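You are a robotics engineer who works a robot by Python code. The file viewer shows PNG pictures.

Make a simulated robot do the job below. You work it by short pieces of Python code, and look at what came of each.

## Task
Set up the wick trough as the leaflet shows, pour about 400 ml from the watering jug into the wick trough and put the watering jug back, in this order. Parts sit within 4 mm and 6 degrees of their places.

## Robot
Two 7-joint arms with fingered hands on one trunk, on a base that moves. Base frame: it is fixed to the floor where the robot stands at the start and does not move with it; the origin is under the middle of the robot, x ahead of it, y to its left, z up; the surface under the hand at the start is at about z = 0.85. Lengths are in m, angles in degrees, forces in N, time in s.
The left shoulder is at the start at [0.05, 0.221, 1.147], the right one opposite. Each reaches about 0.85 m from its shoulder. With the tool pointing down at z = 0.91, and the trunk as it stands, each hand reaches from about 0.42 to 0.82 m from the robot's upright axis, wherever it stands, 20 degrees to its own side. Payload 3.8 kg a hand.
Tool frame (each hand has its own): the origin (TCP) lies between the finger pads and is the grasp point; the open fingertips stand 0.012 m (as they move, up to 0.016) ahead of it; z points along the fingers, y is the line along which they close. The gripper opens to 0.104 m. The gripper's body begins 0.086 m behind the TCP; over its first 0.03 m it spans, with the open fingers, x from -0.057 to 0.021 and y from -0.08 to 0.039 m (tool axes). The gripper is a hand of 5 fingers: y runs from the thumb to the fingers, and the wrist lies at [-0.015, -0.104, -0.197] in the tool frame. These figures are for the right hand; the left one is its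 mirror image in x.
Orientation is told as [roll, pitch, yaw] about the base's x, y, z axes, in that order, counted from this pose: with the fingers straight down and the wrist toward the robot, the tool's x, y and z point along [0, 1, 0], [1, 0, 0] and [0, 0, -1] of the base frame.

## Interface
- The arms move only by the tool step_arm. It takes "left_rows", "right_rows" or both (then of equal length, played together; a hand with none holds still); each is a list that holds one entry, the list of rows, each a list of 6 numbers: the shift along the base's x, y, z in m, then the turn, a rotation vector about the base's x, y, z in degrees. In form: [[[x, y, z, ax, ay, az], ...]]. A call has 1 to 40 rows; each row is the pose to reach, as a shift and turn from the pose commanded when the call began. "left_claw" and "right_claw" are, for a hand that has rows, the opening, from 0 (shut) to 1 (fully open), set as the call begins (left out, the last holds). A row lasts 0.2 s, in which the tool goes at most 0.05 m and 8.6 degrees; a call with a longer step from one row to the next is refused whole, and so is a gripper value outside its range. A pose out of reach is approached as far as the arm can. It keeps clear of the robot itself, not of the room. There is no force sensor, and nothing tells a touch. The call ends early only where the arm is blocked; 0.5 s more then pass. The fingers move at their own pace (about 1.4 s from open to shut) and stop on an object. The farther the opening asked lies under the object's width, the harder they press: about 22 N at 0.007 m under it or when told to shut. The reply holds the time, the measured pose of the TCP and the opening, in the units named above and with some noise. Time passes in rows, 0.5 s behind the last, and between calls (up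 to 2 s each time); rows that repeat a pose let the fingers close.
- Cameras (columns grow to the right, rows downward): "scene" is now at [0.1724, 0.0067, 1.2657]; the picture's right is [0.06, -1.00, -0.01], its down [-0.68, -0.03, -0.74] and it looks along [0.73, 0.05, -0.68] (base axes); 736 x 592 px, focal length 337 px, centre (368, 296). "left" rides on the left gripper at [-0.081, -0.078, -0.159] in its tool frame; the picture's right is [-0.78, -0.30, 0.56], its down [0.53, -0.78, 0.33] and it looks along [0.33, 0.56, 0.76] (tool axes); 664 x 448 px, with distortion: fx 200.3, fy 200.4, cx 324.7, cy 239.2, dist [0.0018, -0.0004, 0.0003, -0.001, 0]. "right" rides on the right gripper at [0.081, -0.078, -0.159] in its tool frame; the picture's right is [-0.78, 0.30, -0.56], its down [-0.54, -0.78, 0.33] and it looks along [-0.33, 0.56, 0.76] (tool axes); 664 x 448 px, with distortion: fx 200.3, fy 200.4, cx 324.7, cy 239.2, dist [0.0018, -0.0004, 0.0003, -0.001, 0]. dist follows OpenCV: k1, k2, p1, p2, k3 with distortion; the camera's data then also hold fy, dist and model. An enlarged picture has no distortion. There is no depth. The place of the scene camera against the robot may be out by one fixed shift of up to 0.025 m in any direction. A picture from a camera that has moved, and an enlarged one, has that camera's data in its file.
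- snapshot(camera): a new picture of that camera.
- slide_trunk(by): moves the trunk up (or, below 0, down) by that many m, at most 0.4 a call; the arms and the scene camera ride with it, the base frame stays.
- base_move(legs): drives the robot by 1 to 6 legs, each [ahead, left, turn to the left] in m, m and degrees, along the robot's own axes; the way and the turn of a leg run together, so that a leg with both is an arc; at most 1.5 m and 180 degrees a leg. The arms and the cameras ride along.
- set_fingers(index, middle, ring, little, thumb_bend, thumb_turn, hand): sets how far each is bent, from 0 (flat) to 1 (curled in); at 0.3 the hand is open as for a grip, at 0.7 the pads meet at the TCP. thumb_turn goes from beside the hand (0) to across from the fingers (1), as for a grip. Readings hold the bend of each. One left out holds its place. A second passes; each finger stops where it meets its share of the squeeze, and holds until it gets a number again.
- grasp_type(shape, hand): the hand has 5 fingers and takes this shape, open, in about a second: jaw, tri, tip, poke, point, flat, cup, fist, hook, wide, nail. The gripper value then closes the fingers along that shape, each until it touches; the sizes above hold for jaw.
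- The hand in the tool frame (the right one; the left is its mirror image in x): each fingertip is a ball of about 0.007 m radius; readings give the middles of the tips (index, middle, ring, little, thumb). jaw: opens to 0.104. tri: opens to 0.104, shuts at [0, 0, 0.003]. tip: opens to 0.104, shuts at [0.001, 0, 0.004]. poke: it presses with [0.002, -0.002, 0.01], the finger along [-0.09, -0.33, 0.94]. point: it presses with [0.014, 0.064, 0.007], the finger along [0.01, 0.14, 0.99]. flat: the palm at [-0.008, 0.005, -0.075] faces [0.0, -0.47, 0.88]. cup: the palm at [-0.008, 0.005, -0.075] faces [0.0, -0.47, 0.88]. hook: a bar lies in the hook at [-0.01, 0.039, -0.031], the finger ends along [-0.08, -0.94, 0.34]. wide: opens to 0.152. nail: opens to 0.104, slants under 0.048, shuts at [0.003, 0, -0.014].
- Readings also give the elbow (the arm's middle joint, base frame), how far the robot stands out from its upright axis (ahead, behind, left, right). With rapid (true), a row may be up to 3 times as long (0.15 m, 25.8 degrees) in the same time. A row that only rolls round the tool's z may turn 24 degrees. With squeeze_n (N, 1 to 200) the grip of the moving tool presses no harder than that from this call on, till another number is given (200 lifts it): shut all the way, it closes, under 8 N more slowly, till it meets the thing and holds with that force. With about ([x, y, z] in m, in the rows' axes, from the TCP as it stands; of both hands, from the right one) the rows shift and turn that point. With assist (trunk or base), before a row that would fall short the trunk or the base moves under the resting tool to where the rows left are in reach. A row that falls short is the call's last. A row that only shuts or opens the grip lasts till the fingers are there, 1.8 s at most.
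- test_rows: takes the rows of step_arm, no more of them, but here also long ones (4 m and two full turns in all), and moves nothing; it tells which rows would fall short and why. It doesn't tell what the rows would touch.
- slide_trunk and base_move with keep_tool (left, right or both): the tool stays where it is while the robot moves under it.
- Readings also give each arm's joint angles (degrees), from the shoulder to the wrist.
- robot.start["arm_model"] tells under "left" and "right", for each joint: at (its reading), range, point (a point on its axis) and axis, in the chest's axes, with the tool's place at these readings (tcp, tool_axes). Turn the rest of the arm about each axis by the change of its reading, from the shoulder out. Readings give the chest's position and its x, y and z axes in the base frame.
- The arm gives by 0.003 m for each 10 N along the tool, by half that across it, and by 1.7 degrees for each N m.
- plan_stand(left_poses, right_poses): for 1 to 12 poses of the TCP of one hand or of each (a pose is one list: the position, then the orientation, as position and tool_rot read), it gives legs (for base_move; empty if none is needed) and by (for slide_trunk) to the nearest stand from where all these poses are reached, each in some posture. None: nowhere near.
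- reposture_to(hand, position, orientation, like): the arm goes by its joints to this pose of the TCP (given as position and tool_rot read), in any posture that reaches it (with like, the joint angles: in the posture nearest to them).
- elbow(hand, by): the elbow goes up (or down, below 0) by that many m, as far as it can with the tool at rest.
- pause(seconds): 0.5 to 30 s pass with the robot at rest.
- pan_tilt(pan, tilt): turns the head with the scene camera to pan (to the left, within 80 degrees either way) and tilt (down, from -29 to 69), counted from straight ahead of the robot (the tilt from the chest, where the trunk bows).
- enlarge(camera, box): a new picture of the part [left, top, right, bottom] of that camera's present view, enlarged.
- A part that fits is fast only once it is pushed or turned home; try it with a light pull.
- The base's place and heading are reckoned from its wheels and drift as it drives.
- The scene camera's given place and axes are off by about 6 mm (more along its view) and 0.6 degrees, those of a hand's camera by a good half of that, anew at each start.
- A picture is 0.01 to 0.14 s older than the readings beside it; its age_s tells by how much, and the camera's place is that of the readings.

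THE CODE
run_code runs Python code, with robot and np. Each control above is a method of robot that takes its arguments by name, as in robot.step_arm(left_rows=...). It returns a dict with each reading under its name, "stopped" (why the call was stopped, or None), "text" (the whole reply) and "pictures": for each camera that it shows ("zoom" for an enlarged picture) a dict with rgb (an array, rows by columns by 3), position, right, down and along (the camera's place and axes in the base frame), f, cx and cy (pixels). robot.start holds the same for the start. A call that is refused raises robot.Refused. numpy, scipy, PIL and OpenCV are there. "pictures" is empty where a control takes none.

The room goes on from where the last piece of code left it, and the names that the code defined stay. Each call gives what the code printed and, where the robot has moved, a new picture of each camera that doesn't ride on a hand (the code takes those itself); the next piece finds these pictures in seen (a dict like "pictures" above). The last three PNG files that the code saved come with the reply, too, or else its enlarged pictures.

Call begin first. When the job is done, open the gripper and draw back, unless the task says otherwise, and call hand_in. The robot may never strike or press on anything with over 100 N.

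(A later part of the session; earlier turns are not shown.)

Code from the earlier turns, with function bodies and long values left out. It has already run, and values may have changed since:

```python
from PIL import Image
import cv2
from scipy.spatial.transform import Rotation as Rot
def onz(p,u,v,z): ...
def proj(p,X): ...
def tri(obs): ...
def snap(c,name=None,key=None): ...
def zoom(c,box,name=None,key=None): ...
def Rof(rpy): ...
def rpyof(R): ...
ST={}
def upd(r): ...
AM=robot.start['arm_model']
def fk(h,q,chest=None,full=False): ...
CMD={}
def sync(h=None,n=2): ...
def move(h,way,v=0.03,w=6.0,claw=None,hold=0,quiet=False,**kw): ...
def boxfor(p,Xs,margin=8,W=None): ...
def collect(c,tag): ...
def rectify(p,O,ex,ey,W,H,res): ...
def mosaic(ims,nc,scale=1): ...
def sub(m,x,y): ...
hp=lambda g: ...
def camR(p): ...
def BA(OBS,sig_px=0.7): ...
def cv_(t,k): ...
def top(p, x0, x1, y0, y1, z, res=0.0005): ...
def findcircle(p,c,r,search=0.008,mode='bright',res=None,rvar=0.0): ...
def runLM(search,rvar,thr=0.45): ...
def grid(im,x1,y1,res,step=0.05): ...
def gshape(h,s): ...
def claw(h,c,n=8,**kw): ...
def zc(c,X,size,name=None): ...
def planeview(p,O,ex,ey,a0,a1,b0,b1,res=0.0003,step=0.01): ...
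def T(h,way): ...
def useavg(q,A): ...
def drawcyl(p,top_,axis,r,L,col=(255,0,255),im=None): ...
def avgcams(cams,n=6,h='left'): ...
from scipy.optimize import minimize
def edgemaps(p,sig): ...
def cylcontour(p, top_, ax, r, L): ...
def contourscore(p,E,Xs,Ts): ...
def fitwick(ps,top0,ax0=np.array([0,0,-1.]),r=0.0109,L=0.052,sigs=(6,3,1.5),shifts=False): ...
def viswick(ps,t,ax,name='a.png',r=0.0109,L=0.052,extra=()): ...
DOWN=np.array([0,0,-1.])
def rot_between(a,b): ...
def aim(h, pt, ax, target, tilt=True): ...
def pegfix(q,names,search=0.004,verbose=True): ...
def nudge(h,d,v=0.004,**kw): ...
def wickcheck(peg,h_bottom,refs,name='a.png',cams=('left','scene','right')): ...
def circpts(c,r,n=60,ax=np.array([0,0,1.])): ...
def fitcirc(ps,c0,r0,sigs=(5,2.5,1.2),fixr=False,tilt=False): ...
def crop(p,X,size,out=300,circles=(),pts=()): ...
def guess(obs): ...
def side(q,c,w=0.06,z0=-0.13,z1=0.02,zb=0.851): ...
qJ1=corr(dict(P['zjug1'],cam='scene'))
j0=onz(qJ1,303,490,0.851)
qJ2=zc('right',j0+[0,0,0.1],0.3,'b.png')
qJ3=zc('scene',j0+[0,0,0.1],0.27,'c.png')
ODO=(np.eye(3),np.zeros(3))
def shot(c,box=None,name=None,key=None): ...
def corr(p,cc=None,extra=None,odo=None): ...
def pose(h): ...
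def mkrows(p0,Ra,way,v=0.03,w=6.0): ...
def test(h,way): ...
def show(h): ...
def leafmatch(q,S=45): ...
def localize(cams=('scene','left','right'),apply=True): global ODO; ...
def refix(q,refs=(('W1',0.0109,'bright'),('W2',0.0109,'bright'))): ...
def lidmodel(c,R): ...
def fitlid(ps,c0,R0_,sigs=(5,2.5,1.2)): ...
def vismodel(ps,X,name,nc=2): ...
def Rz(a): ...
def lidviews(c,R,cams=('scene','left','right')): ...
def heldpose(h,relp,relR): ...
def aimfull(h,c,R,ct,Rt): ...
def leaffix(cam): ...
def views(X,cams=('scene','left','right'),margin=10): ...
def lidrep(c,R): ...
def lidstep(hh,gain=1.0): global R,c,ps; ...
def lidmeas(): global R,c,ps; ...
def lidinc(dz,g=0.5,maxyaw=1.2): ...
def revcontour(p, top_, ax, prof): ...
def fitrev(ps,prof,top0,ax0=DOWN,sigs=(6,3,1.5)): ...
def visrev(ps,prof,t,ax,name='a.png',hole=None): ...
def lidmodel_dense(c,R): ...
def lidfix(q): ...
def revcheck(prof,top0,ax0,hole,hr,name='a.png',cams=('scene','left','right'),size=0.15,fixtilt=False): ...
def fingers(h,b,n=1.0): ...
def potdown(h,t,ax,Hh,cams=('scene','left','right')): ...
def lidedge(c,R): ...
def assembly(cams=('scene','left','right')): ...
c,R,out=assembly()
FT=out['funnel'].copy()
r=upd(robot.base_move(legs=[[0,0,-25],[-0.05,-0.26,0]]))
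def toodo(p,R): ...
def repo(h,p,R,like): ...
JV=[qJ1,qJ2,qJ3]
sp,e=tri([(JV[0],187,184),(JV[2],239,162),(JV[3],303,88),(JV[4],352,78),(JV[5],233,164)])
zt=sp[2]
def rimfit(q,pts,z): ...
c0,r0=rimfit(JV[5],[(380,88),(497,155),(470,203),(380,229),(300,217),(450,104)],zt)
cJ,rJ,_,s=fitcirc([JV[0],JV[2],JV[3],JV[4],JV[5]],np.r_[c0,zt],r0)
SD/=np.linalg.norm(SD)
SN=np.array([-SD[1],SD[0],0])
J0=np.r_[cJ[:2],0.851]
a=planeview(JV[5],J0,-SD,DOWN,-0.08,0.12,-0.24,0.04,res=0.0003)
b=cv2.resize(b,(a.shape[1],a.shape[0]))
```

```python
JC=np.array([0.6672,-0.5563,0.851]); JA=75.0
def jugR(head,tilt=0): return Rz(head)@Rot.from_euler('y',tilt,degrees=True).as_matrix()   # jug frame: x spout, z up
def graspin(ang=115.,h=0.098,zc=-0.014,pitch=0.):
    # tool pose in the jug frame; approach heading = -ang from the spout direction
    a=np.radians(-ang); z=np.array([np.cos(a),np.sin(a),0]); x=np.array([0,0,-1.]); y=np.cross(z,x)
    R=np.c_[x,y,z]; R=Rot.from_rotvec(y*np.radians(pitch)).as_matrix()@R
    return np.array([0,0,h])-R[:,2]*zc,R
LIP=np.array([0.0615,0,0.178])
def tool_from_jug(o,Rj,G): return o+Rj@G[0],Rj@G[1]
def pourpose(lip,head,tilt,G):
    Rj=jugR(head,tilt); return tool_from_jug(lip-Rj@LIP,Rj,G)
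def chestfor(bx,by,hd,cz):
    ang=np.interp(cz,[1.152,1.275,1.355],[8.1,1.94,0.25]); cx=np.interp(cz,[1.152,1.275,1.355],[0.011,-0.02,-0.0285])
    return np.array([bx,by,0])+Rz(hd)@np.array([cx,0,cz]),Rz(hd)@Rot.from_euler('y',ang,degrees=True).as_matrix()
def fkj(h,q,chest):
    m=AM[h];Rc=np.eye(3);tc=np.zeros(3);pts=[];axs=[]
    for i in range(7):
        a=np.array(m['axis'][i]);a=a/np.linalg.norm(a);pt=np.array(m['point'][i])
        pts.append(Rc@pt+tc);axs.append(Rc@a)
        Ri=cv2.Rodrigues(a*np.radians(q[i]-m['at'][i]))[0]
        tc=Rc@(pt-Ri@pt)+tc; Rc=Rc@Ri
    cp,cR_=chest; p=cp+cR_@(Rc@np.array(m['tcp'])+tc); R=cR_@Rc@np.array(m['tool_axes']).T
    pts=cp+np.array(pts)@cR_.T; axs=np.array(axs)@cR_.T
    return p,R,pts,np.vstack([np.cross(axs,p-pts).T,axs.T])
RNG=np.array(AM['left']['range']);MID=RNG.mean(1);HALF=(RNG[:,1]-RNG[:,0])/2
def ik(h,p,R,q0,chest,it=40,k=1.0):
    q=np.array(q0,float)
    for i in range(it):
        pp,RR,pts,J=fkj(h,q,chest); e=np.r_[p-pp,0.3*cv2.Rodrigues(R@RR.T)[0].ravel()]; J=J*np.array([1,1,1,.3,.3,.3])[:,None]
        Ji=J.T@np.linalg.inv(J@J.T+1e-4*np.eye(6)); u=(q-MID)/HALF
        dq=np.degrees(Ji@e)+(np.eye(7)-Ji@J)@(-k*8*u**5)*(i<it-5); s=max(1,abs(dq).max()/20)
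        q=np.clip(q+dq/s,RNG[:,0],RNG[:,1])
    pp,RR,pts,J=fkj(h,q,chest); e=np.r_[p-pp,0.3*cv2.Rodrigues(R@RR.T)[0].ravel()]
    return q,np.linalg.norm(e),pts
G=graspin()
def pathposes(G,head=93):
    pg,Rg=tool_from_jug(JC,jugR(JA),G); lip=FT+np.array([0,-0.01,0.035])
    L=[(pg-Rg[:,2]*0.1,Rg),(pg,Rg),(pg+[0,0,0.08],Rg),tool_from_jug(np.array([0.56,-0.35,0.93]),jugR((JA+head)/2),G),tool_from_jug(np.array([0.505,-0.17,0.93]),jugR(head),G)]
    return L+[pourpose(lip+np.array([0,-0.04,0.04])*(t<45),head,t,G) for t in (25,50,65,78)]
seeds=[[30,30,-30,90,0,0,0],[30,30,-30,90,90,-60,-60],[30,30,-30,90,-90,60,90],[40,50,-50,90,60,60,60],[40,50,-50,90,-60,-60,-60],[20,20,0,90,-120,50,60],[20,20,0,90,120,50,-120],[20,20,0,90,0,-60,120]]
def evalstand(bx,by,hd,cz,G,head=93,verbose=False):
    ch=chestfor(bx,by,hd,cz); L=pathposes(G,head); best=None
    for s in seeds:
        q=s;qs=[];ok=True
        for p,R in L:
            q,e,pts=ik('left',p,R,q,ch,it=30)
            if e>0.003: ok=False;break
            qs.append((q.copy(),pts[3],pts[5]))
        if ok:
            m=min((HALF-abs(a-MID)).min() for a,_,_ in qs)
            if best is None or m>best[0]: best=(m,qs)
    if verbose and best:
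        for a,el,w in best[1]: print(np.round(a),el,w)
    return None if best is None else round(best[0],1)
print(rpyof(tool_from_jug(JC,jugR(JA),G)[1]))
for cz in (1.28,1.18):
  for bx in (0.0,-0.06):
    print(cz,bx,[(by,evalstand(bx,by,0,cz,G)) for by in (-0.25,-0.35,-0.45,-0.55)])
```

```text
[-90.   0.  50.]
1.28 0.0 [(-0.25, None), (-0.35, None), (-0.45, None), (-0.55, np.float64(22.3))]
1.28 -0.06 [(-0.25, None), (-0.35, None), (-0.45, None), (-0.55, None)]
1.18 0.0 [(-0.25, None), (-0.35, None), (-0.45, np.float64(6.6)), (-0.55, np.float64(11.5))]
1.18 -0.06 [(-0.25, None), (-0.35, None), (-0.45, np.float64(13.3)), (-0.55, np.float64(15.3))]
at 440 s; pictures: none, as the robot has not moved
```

```python
for cz in (1.28,1.22):
  for hd in (-15,0,15):
    for bx in (0.04,-0.02):
      print(cz,hd,bx,[(by,evalstand(bx,by,hd,cz,G)) for by in (-0.48,-0.55,-0.62)])
evalstand(0.0,-0.55,0,1.28,G,verbose=True)
upd(robot.pan_tilt(pan=-65,tilt=50)); q=corr(shot('scene',None,'a.png'))
move('right',([0.45,-0.72,1.22],[0,0,-25]),v=0.04,w=8)
q2=corr(shot('right',None,'b.png'))
```

```text
1.28 -15 0.04 [(-0.48, np.float64(10.3)), (-0.55, np.float64(17.9)), (-0.62, np.float64(23.4))]
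1.28 -15 -0.02 [(-0.48, np.float64(18.6)), (-0.55, np.float64(21.1)), (-0.62, np.float64(22.3))]
1.28 0 0.04 [(-0.48, np.float64(16.9)), (-0.55, np.float64(17.7)), (-0.62, np.float64(20.8))]
1.28 0 -0.02 [(-0.48, None), (-0.55, np.float64(21.4)), (-0.62, np.float64(30.4))]
1.28 15 0.04 [(-0.48, None), (-0.55, np.float64(14.3)), (-0.62, np.float64(22.1))]
1.28 15 -0.02 [(-0.48, None), (-0.55, None), (-0.62, None)]
1.22 -15 0.04 [(-0.48, np.float64(1.4)), (-0.55, np.float64(10.2)), (-0.62, np.float64(11.9))]
1.22 -15 -0.02 [(-0.48, np.float64(9.8)), (-0.55, np.float64(15.8)), (-0.62, np.float64(18.0))]
1.22 0 0.04 [(-0.48, np.float64(7.6)), (-0.55, np.float64(11.8)), (-0.62, np.float64(15.6))]
1.22 0 -0.02 [(-0.48, np.float64(13.6)), (-0.55, np.float64(15.6)), (-0.62, np.float64(18.9))]
1.22 15 0.04 [(-0.48, np.float64(9.9)), (-0.55, np.float64(13.1)), (-0.62, np.float64(17.4))]
1.22 15 -0.02 [(-0.48, None), (-0.55, np.float64(10.3)), (-0.62, np.float64(20.5))]
[ 19.  16. -44.  79. 101.  36.  15.] [ 0.123  -0.2676  1.0114] [ 0.383  -0.4542  0.934 ]
[ 36.   0. -49.  48.  93.  36.  28.] [ 0.2007 -0.3508  1.0494] [ 0.4596 -0.5185  0.934 ]
[ 32.   2. -39.  68. 111.  32.  -2.] [ 0.1847 -0.3386  1.0368] [ 0.4596 -0.5185  1.014 ]
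[  3.  28. -24. 105. 122.  35.  -7.] [ 0.0531 -0.2008  1.0171] [ 0.349  -0.3452  1.013 ]
[-17.  44.  -3. 110. 120.  31.  11.] [-0.021  -0.1279  1.0689] [ 0.2959 -0.1982  1.013 ]
[-20.  48.  -0. 108. 127.  28.  35.] [-0.0271 -0.113   1.0857] [ 0.289  -0.1681  1.0115]
[-23.  58.  -1. 107. 133.  26.  66.] [-0.0172 -0.0803  1.1274] [ 0.2896 -0.1399  1.0236]
[-28.  72.   1. 111. 137.  30.  88.] [-0.0011 -0.0514  1.1857] [ 0.2894 -0.1359  1.0555]
[-39.  75.  13. 113. 142.  26. 100.] [-0.0051 -0.0456  1.2065] [ 0.2889 -0.1258  1.0816]
right pos [ 0.45   -0.72    1.2199] rot [  0.1  -0.1 -24.9] w 0.0804 q [67.6, 93.6, -43.2, 115.9, 74.2, -84.3, 46.3] elb [0.0568, -0.7948, 1.3] chest [0.0067, -0.2801, 1.2831]
at 443 s; pictures: scene, a.png, b.png
```

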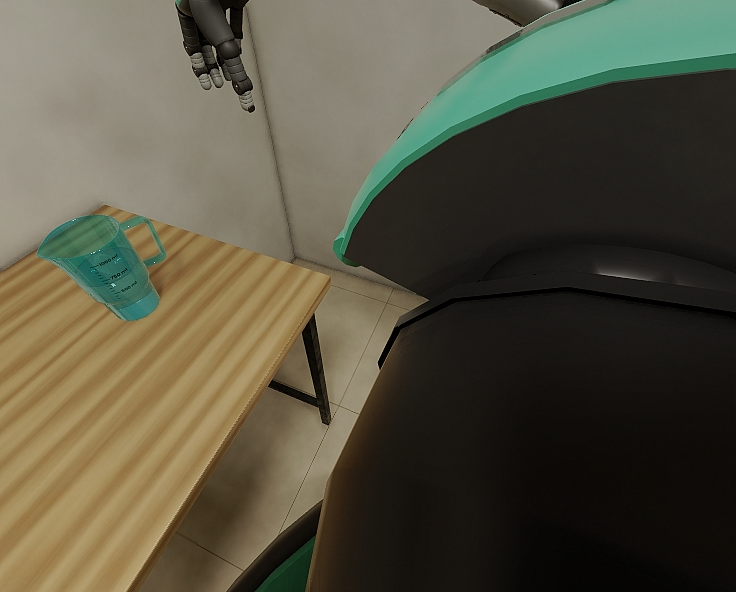

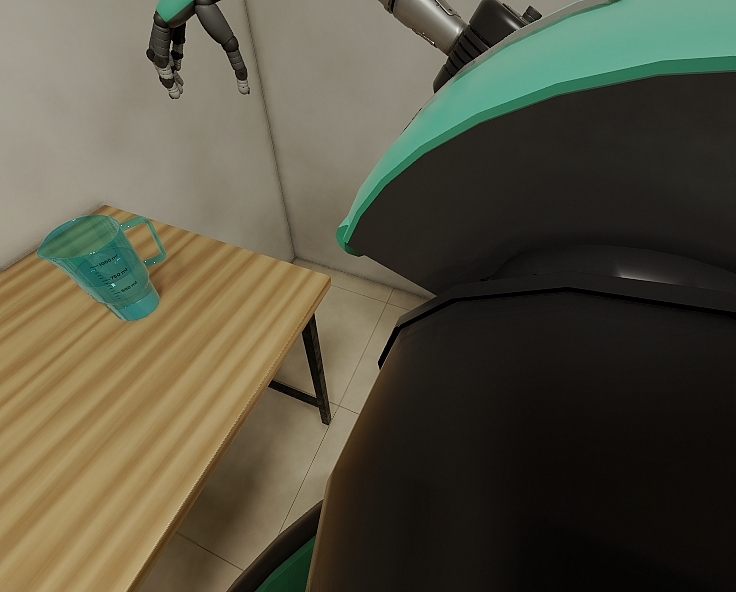

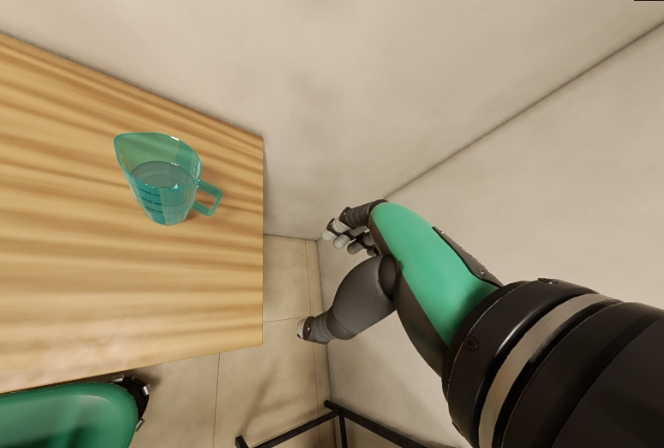

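```python
print(onz(q2,243,452,0),onz(q2,238,440,0.1),onz(q2,328,404,0.1),onz(q2,318,240,0))
print(T('right',[([0.42,-0.72,1.25],[0,0,-45]),([0.40,-0.72,1.25],[0,0,-80])])[:200])
move('right',([0.40,-0.72,1.25],[0,0,-80]),v=0.04,w=8)
q3=corr(shot('right',None,'a.png'))
Image.fromarray(grid(top(q3,-0.8,0.5,-1.6,-0.5,0.851,0.002),0.5,-0.5,0.002,0.1)).save('b.png')
```

```text
[-0.192  -0.9968  0.    ] [-0.0965 -0.9418  0.1   ] [-0.0774 -1.466   0.1   ] [ 1.0627 -1.5177 -0.    ]
every row is in reach
right fingertips at the last pose, as now bent (base frame): [[0.413, -0.767, 1.246], [0.396, -0.771, 1.246], [0.38, -0.775, 1.25], [0.365, -0.778, 1.265], [0.386, -0.676, 1.249]
right pos [ 0.4004 -0.7189  1.2509] rot [  0.1  -0.1 -79.7] w 0.0804 q [7.5, 124.4, 7.1, 116.4, 90.7, -95.9, 104.8] elb [0.0587, -0.7404, 1.4527] chest [0.0071, -0.2802, 1.2843]
at 446 s; pictures: scene, a.png, b.png
```

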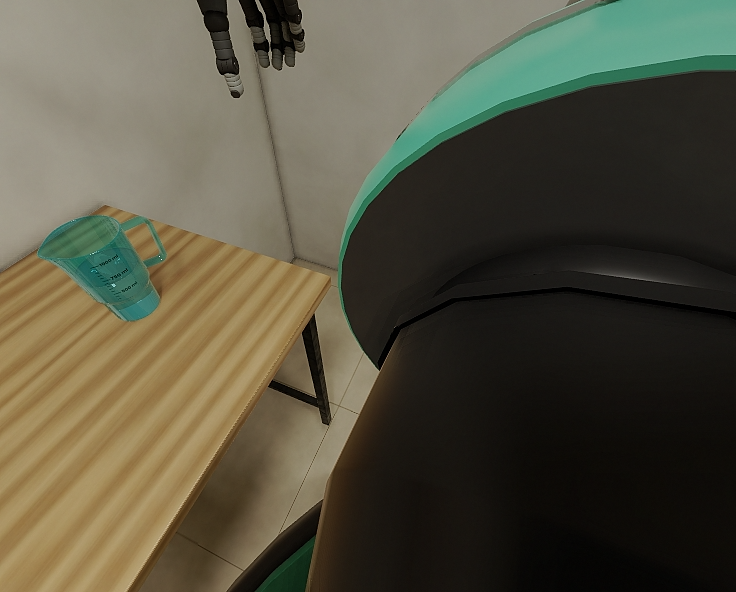

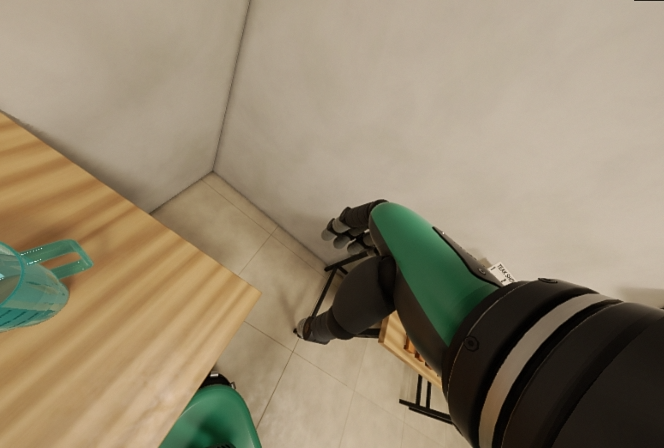

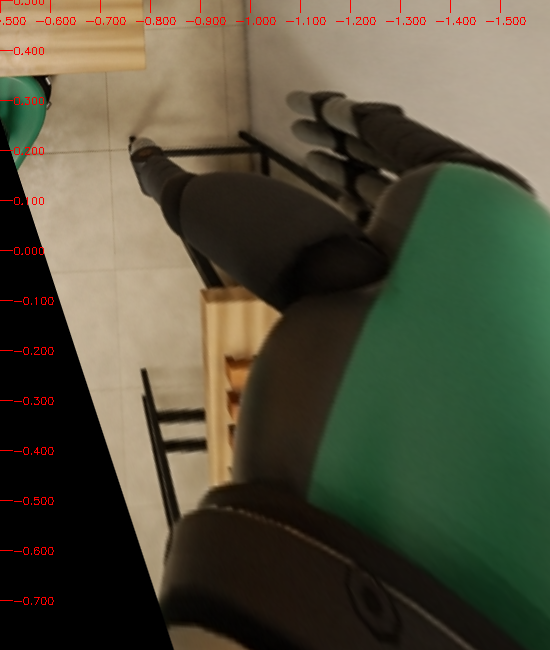

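```python
repo('right',[0.45,-0.62,1.27],[0,0,10],[85,65,-55,115,75,-85,35])
move('left',([0.42,0.06,1.24],[0,0,0]),v=0.04,w=8)
r=upd(robot.base_move(legs=[[-0.028,-0.272,0]])); print(r['stopped'],ST['robot x, y, heading']); sync(n=1)
upd(robot.pan_tilt(pan=40,tilt=28))
move('left',([0.40,-0.05,1.22],[0,0,30]),v=0.04,w=8)
localize(); localize(apply=False)
upd(robot.pan_tilt(pan=0,tilt=35))
qJ=zc('scene',JC+[0,0,0.1],0.25,'a.png');qJr=zc('right',JC+[0,0,0.1],0.28,'b.png')
cJ2,rJ2,_,s=fitcirc([qJ,qJr],cJ,rJ);print(cJ2,rJ2,cJ)
```

```text
right pos [ 0.4518 -0.6212  1.2698] rot [ 0.1  0.1 10.2] w 0.0804 q [73.7, 82.4, -38.1, 114.8, 88.7, -87.5, 21.1] elb [0.1074, -0.7872, 1.2889] chest [0.0069, -0.2808, 1.2839] 
left pos [0.4192 0.059  1.2393] rot [-0.1  0.   0.1] w 0.08 q [48.8, 97.2, -20.1, 126.3, 89.9, -77.9, 34.7] elb [0.0446, 0.2331, 1.3219] chest [0.0081, -0.281, 1.2837] 
None [-0.0015, -0.5529, -0.2]
left pos [ 0.3994 -0.0485  1.2204] rot [-0.4  0.3 30.1] w 0.08 q [47.0, 110.0, -32.2, 112.5, 84.1, -70.3, 44.1] elb [-0.0243, -0.0515, 1.3606] chest [-0.0191, -0.5533, 1.2849] 
scene 57; left 58; loc dx,dy mm [ 0.6436 -0.6085] dth -0.02 med res 0.11 nuis [ 0.3  0.3  0.2  0.5  1.1  0.  -0.3 -0.3 -0.2 -1.4  0.9 -0. ]
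scene 57; left 58; loc dx,dy mm [-0.1751 -0.0742] dth -0.0 med res 0.1 nuis [ 0.2  0.3  0.3  0.5  0.9  0.1 -0.2 -0.3 -0.2 -1.4  0.8 -0. ]
[ 0.6654 -0.5549  1.0308] 0.052585284751300976 [ 0.6673 -0.5556  1.0288]
at 458 s; pictures: scene, a.png, b.png
```

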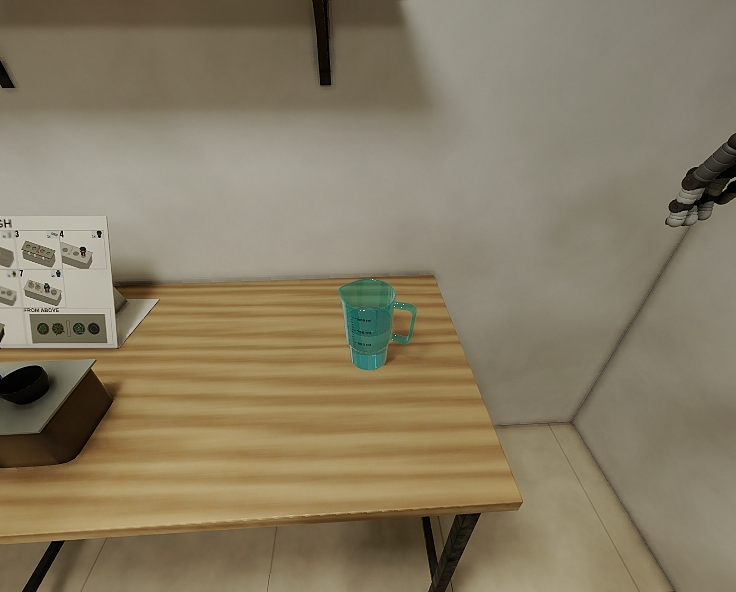

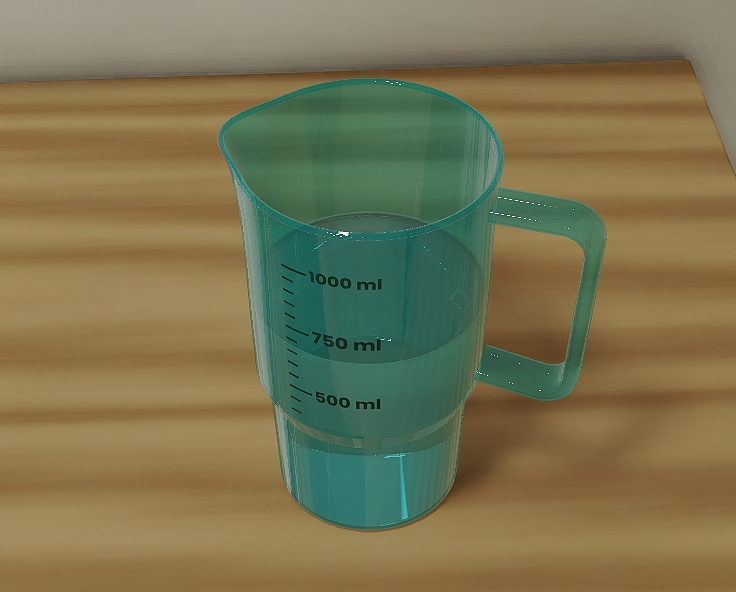

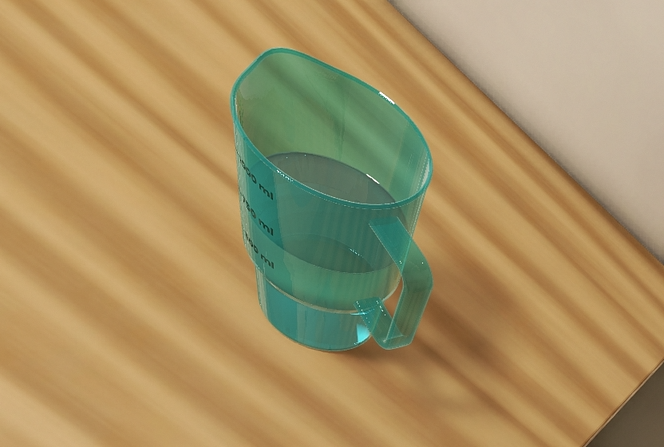

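```python
JC=np.array([0.6666,-0.5558,0.851])
G=graspin(ang=117.,h=0.099,zc=-0.013)
pg,Rg=tool_from_jug(JC,jugR(JA),G)
def chestnow(): return (ODO[0]@np.array(ST['chest position'])+ODO[1],ODO[0]@np.array(ST['chest axes']).T)
p1=np.array([0.50,-0.38,1.17])
q1,e,pts=ik('left',p1,Rg,[19,25,-44,100,101,36,15],chestnow());print(q1,e,pts[3],pts[5])
move('left',([0.45,-0.28,1.2],[0,0,10]),v=0.04,w=8)
move('right',([0.45,-0.80,1.25],[0,0,20]),v=0.04,w=8)
repo('left',p1,Rg,q1)
gshape('left','wide'); upd(robot.step_arm(left_rows=[[[0,0,0,0,0,0]]*4],left_claw=1.0,squeeze_n=200)); print(ST['left_width'],ST['left_bend'],ST['left_fingertips'])
pre=pg-Rg[:,2]*0.13
print(T('left',[(pre+[0,0,0.08],Rg),(pre,Rg),(pg,Rg),(pg+[0,0,0.08],Rg)])[:300])
```

```text
[ 12.262   65.6586 -33.9011 135.4837 150.1725  49.4441  -3.4847] 1.5473577824350164e-15 [ 0.0718 -0.0733  1.1555] [ 0.2834 -0.3256  1.155 ]
left pos [ 0.4498 -0.2785  1.1991] rot [ 0.1 -0.3 10.2] w 0.08 q [55.8, 63.0, -28.1, 124.0, 59.2, -101.7, 50.5] elb [0.1527, -0.0803, 1.22] chest [-0.0199, -0.5535, 1.2826] 
right pos [ 0.4508 -0.7998  1.2496] rot [-0.   0.4 19.9] w 0.0804 q [74.4, 66.2, -40.8, 115.4, 81.9, -89.9, 23.8] elb [0.1533, -1.0324, 1.2658] chest [-0.0205, -0.5537, 1.2855] 
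left pos [ 0.4995 -0.3797  1.1692] rot [-90.2   0.   48. ] w 0.08 q [12.9, 65.5, -34.5, 135.3, 149.9, 49.7, -3.2] elb [0.0711, -0.0742, 1.154] chest [-0.0204, -0.5535, 1.2851] 
0.1517 [0.14, 0.16, 0.13, 0.0, 0.0, 1.0] [[-0.0067, 0.0816, -0.0142], [0.0112, 0.0821, -0.0126], [0.027, 0.0834, -0.017], [0.0459, 0.0761, -0.0364], [0.0001, -0.084, -0.0141]]
every row is in reach
left fingertips at the last pose, as now bent (base frame): [[0.72, -0.496, 1.038], [0.721, -0.496, 1.02], [0.719, -0.492, 1.004], [0.7, -0.485, 0.986], [0.608, -0.618, 1.031]]
at 468 s; pictures: scene
```

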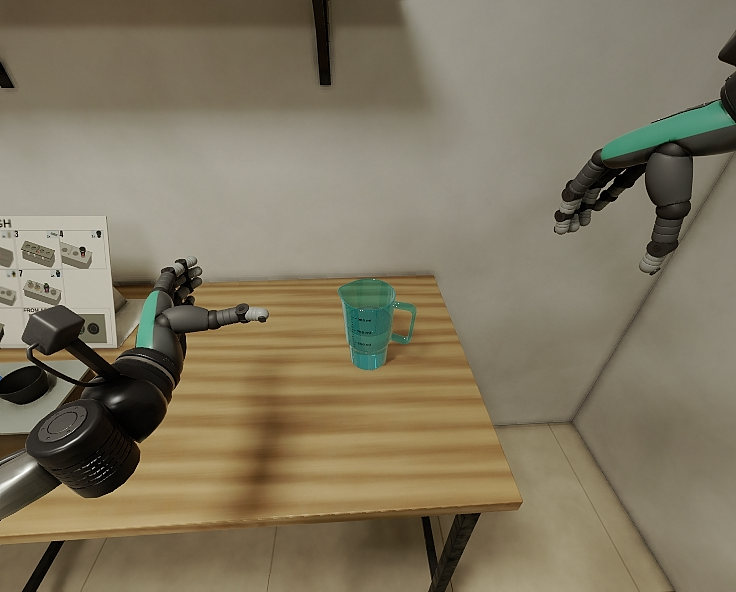

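```python
move('left',[(pre+[0,0,0.08],Rg),(pre+[0,0,0.03],Rg)],v=0.025)
move('left',(pre,Rg),v=0.01,hold=1)
upd(robot.pause(seconds=0.5))
qA=zc('left',JC+[0,0,0.095],0.25,'a.png')
n=qA['position']-JC; n[2]=0; print(np.linalg.norm(n),qA['position']); n/=np.linalg.norm(n); e_=np.cross([0,0,1],n)
qB=zc('left',JC+[0,0,0.05],0.14); qC=zc('left',JC+[0,0,0.13],0.14)
Image.fromarray(planeview(qA,JC,e_,DOWN,-0.08,0.11,-0.20,0.035,res=0.00022)).save('b.png')
zc('right',pre+[-0.02,0,0],0.45,'c.png')
```

```text
left pos [ 0.5785 -0.4774  0.9801] rot [-90.    0.2  48.1] w 0.1517 q [18.3, 28.3, -48.8, 91.6, 112.1, 38.7, 12.0] elb [0.1179, -0.2168, 1.036] chest [-0.0203, -0.5536, 1.2851] 
left pos [ 0.5782 -0.4772  0.9506] rot [-89.9   0.2  48.1] w 0.1517 q [18.4, 26.1, -50.0, 85.4, 105.0, 38.4, 19.3] elb [0.1166, -0.2248, 1.03] chest [-0.0203, -0.5536, 1.2851] 
0.2829465715176057 [ 0.4119 -0.4327  1.035 ]
at 472 s; pictures: scene, a.png, b.png, c.png
```

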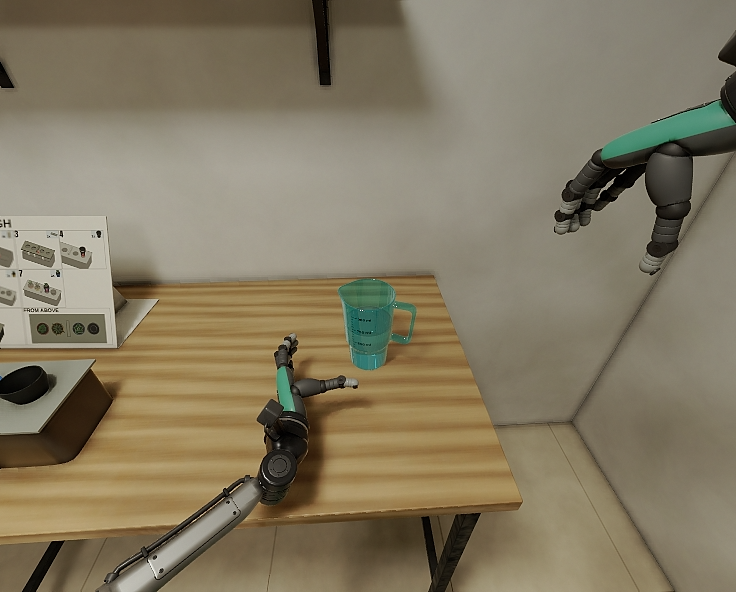

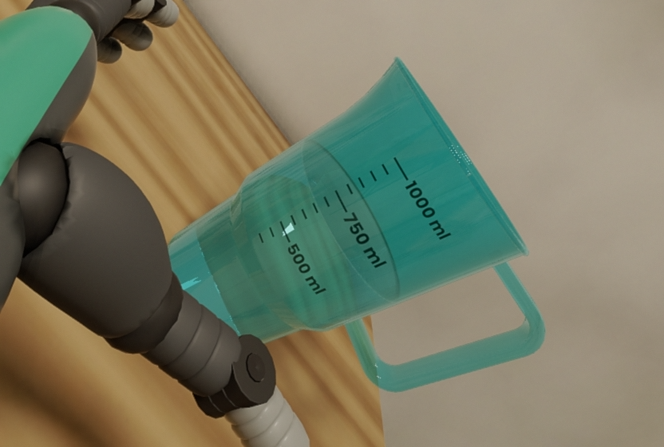

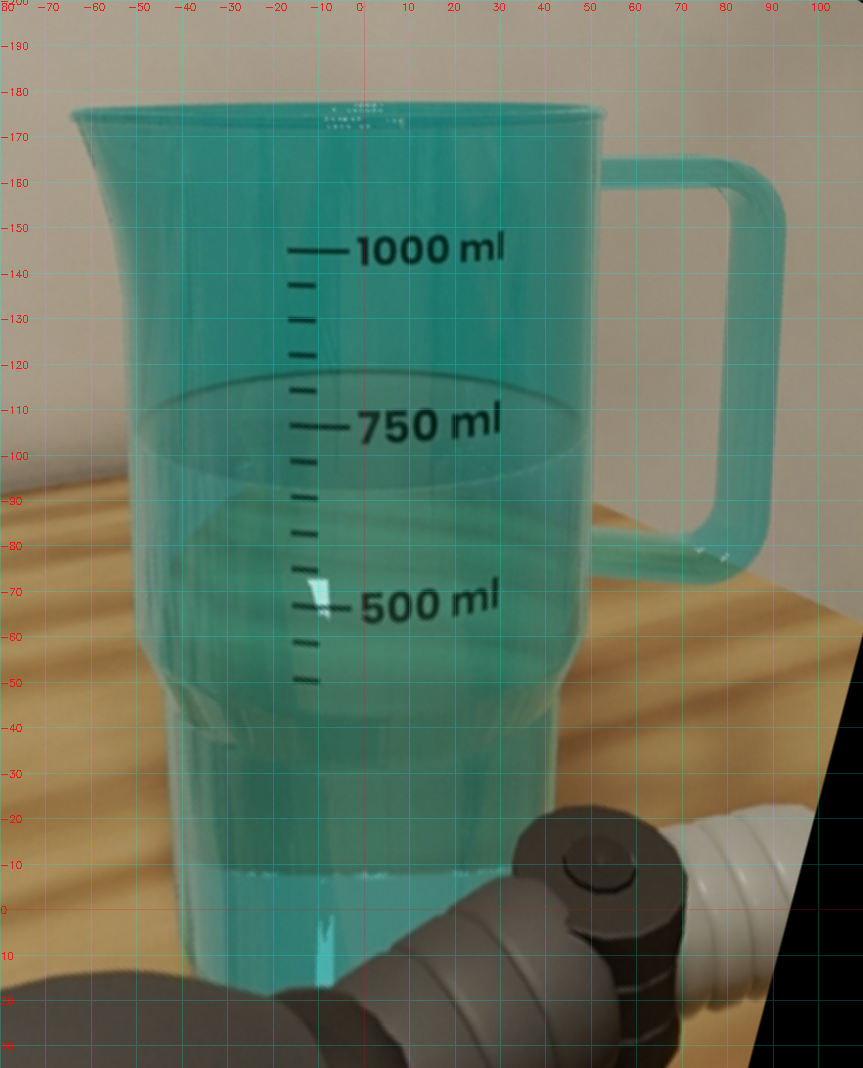

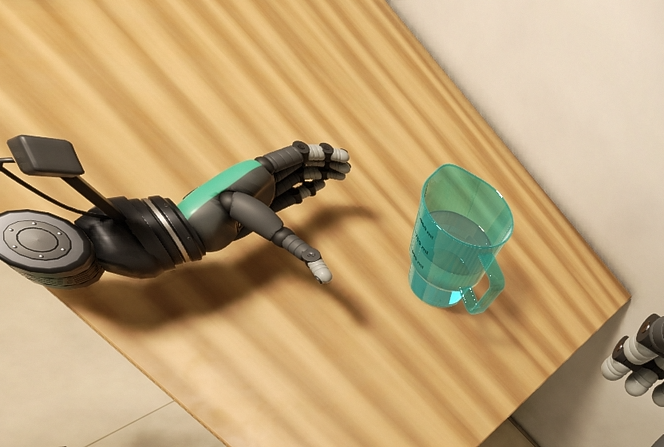

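```python
move('right',([0.62,-0.78,1.22],[0,0,35]),v=0.04,w=8,quiet=True)
move('left',(pg-Rg[:,2]*0.04,Rg),v=0.012,hold=1)
zc('right',JC+[-0.03,0.02,0.1],0.3,'a.png')
move('left',(pg-Rg[:,2]*0.008,Rg),v=0.006,hold=1)
qr=zc('right',JC+[-0.02,0.01,0.1],0.26,'b.png'); qs=zc('scene',JC+[-0.02,0.01,0.1],0.26,'c.png')
print(fitcirc([qr,qs],cJ,rJ)[:2])
```

```text
left pos [ 0.6463 -0.5376  0.9509] rot [-89.9   0.2  48. ] w 0.1517 q [30.1, 11.0, -51.5, 63.9, 100.6, 35.8, 23.0] elb [0.1738, -0.3016, 1.0395] chest [-0.02, -0.5539, 1.2851] 
left pos [ 0.6692 -0.5597  0.9505] rot [-89.9   0.2  48. ] w 0.1517 q [35.4, 5.1, -52.7, 53.1, 97.2, 35.5, 28.0] elb [0.1978, -0.3303, 1.0509] chest [-0.0202, -0.5537, 1.2851] 
(array([ 0.669 , -0.5559,  1.0282]), np.float64(0.05258965172716325))
at 477 s; pictures: scene, a.png, b.png, c.png
```

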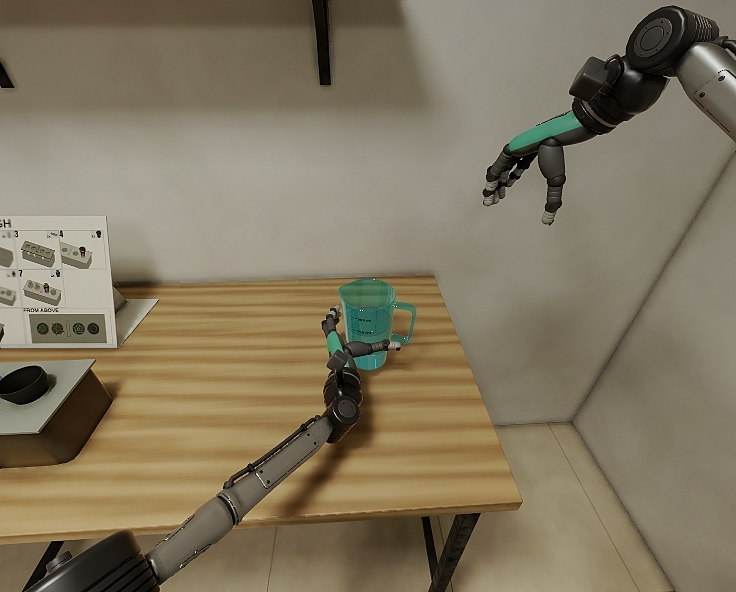

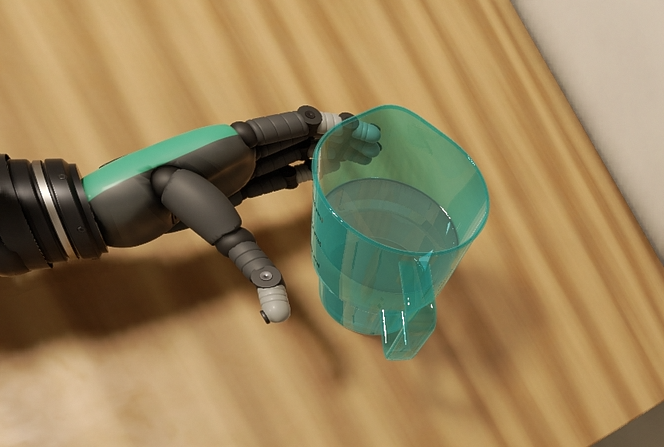

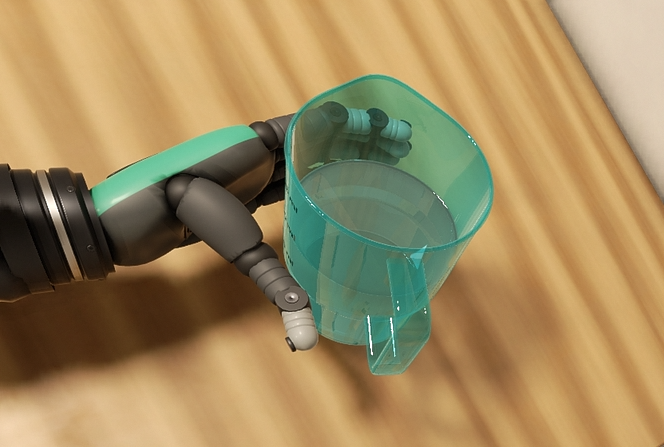

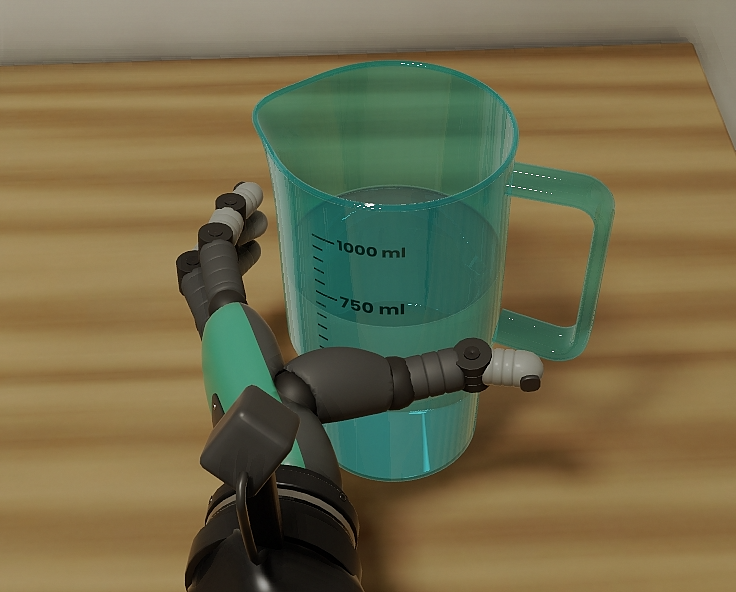

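```python
move('left',(pg+[0.0007,0,0],Rg),v=0.004,hold=1)
claw('left',0.78,n=4)
zc('right',JC+[-0.02,0.01,0.1],0.26,'a.png')
claw('left',0.0,n=10)
show('left')
qr=zc('right',JC+[-0.02,0.01,0.1],0.26,'b.png'); qs=zc('scene',JC+[-0.02,0.01,0.1],0.26,'c.png')
print(fitcirc([qr,qs],cJ,rJ)[:2])
```

```text
left pos [ 0.6765 -0.5634  0.9496] rot [-89.9   0.3  48.1] w 0.1517 q [37.0, 3.3, -53.1, 49.6, 96.0, 35.4, 29.9] elb [0.2012, -0.3407, 1.0521] chest [-0.0203, -0.5536, 1.2851] 
left w 0.1172 bend [0.27, 0.26, 0.25, 0.23, 0.09, 0.97] tips [[-0.0064, 0.0649, -0.0013], [0.0118, 0.0673, 0.0], [0.0269, 0.0665, -0.004], [0.043, 0.0631, -0.0235], [-0.0003, -0.0671, -0.0016]] 
left w 0.0963 bend [0.31, 0.34, 0.34, 0.29, 0.4, 0.97] tips [[-0.0057, 0.0609, 0.0008], [0.0114, 0.0543, 0.0039], [0.0276, 0.0538, -0.0004], [0.0435, 0.0579, -0.0195], [0.0003, -0.0542, 0.0017]] 
left pos [ 0.6779 -0.5662  0.9504] rot [-90.   0.  48.] w 0.0963 q [37.1, 3.2, -53.2, 49.4, 95.8, 35.6, 30.1] elb [0.2052, -0.3401, 1.0568] chest [-0.0202, -0.5538, 1.2851] 
(array([ 0.672 , -0.5554,  1.0278]), np.float64(0.05247684656690637))
at 483 s; pictures: scene, a.png, b.png, c.png
```

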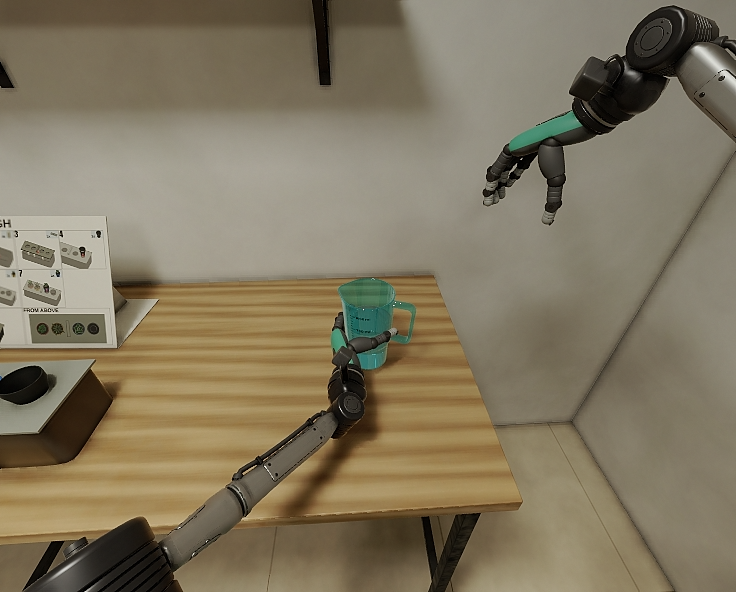

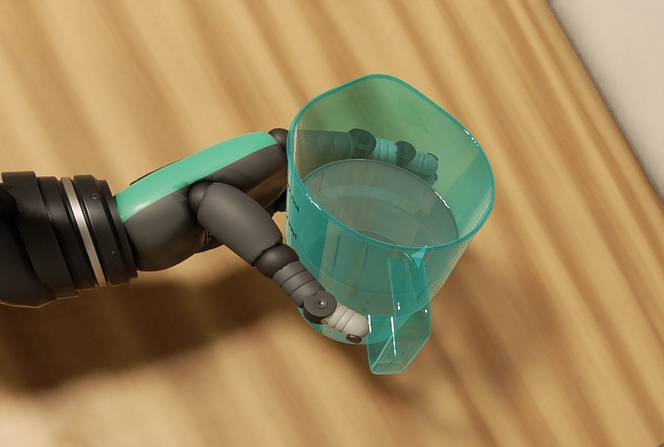

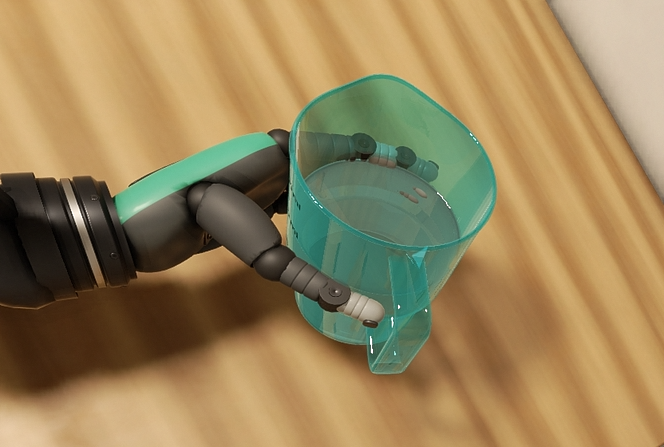

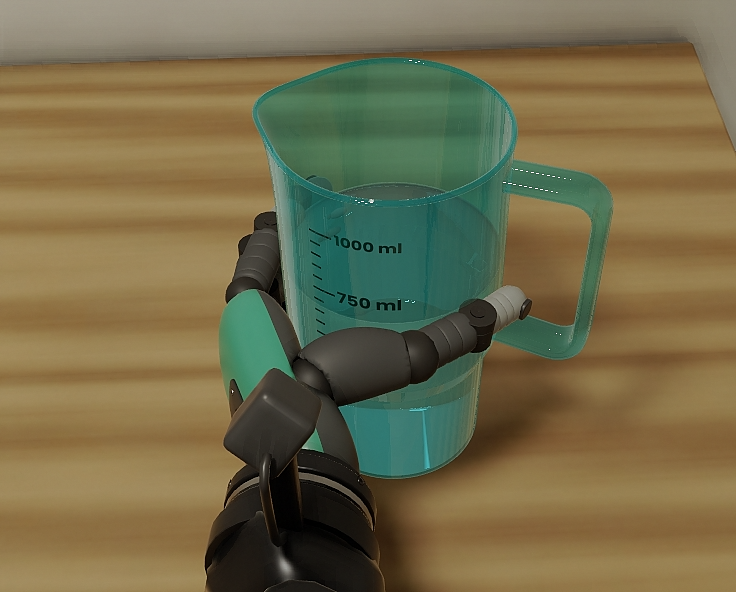

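```python
def rimr(ph): 
    d=(np.degrees(ph)+180)%360-180; return 0.0528+0.0105*np.exp(-(d/19.)**2)
_ph=np.linspace(0,2*np.pi,90,endpoint=False)
RIMP=np.c_[rimr(_ph)*np.cos(_ph),rimr(_ph)*np.sin(_ph),0*_ph+0.177]; RIMT=np.roll(RIMP,-1,0)-np.roll(RIMP,1,0); RIMT/=np.linalg.norm(RIMT,axis=1,keepdims=True)
JUGP={'seg':[((0.040,0.0513),(0.110,0.0495)),((0.126,0.0421),(0.175,0.0411))],'rim':[(0.178,0.0411,False)],'L':0.178}
def jugcontour(p,o,Rj):
    X,Tn=revcontour(p,o+Rj[:,2]*0.178,-Rj[:,2],JUGP)
    return np.vstack([RIMP@Rj.T+o,X]),np.vstack([RIMT@Rj.T,Tn])
def fitjug(ps,o0,R0_,sigs=(6,3,1.5)):
    piv=np.array([0,0,0.11])
    def get(x):
        Rj=R0_@Rot.from_rotvec(x[3:]*np.array([0.015,0.015,0.03])).as_matrix(); return o0+R0_@piv+x[:3]*0.001-Rj@piv,Rj
    x=np.zeros(6)
    for sg in sigs:
        Es=[edgemaps(p,sg) for p in ps]
        o=minimize(lambda x:-sum(contourscore(p,E,*jugcontour(p,*get(x))) for p,E in zip(ps,Es)),x,method='Nelder-Mead',options={'initial_simplex':np.vstack([x,x+np.eye(6)*sg/2.5]),'xatol':0.03,'fatol':2e-4,'maxfev':400}); x=o.x
    return get(x)+(-o.fun/len(ps),)
def visjug(ps,o,Rj,name,pts=()):
    ims=[]
    for p in ps:
        im=np.asarray(p['rgb']).astype(np.uint8).copy()
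        for u,v in proj(p,jugcontour(p,o,Rj)[0]):
            if abs(u)<5000 and abs(v)<5000: cv2.circle(im,(int(round(u)),int(round(v))),1,(255,0,255),-1)
        for X in pts:
            u,v=proj(p,X)[0]; cv2.drawMarker(im,(int(round(u)),int(round(v))),(255,255,0),cv2.MARKER_CROSS,10,1)
        M=np.zeros((592,736,3),np.uint8);M[:im.shape[0],:im.shape[1]]=im;ims.append(M)
    Image.fromarray(mosaic(ims,2)).save(name)
def jugang(Rj):
    z=Rj[:,2]; y=Rj[:,1]; head=np.degrees(np.arctan2(-y[0],y[1])); s=np.array([np.cos(np.radians(head)),np.sin(np.radians(head)),0])
    return np.round([head,np.degrees(np.arctan2(z@s,z[2])),np.degrees(np.arcsin(y[2]))],2)
def jugmeas(o,Rj,name='a.png',cams=('scene','right','left')):
    ps=[zc(cam,o+Rj[:,2]*0.1,0.25) for cam in cams]
    o,Rj,s=fitjug(ps,o,Rj); print('jug foot',o,'head,tilt,side',jugang(Rj),'lip',o+Rj@LIP,round(s,2)); visjug(ps,o,Rj,name); return o,Rj
HB=[230,110,560,335]
h0=shot('left',HB)
o,Rj=jugmeas(JC+[0.003,0,0],jugR(JA),'b.png'); JHOME=(o.copy(),Rj.copy()); THOME=(CMD['left'][0].copy(),CMD['left'][1].copy())
nudge('left',[0,0,0.022],v=0.003,hold=3)
h1=shot('left',HB)
o,Rj=jugmeas(o+[0,0,0.019],Rj,'a.png')
print(ST['left_width'],ST['left_fingertips'])
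Image.fromarray(np.hstack([h0['rgb'],h1['rgb']]).astype(np.uint8)).save('c.png')
```

```text
jug foot [ 0.6699 -0.5563  0.8515] head,tilt,side [75.02  0.31  0.38] lip [ 0.6872 -0.4963  1.0292] 3.67
left pos [ 0.678  -0.5645  0.9739] rot [-89.9   0.1  48. ] w 0.097 q [36.4, 5.6, -52.2, 56.5, 102.8, 35.1, 21.7] elb [0.2039, -0.3269, 1.0532] chest [-0.0211, -0.5538, 1.2849] 
jug foot [ 0.6706 -0.5561  0.8728] head,tilt,side [72.76  0.29  0.09] lip [ 0.6893 -0.4966  1.0505] 3.72
0.097 [[-0.0052, 0.0609, -0.0001], [0.0114, 0.0543, 0.0039], [0.0267, 0.0541, 0.0007], [0.0427, 0.0541, -0.0181], [0.0008, -0.055, 0.0014]]
at 486 s; pictures: scene, b.png, a.png, c.png
```

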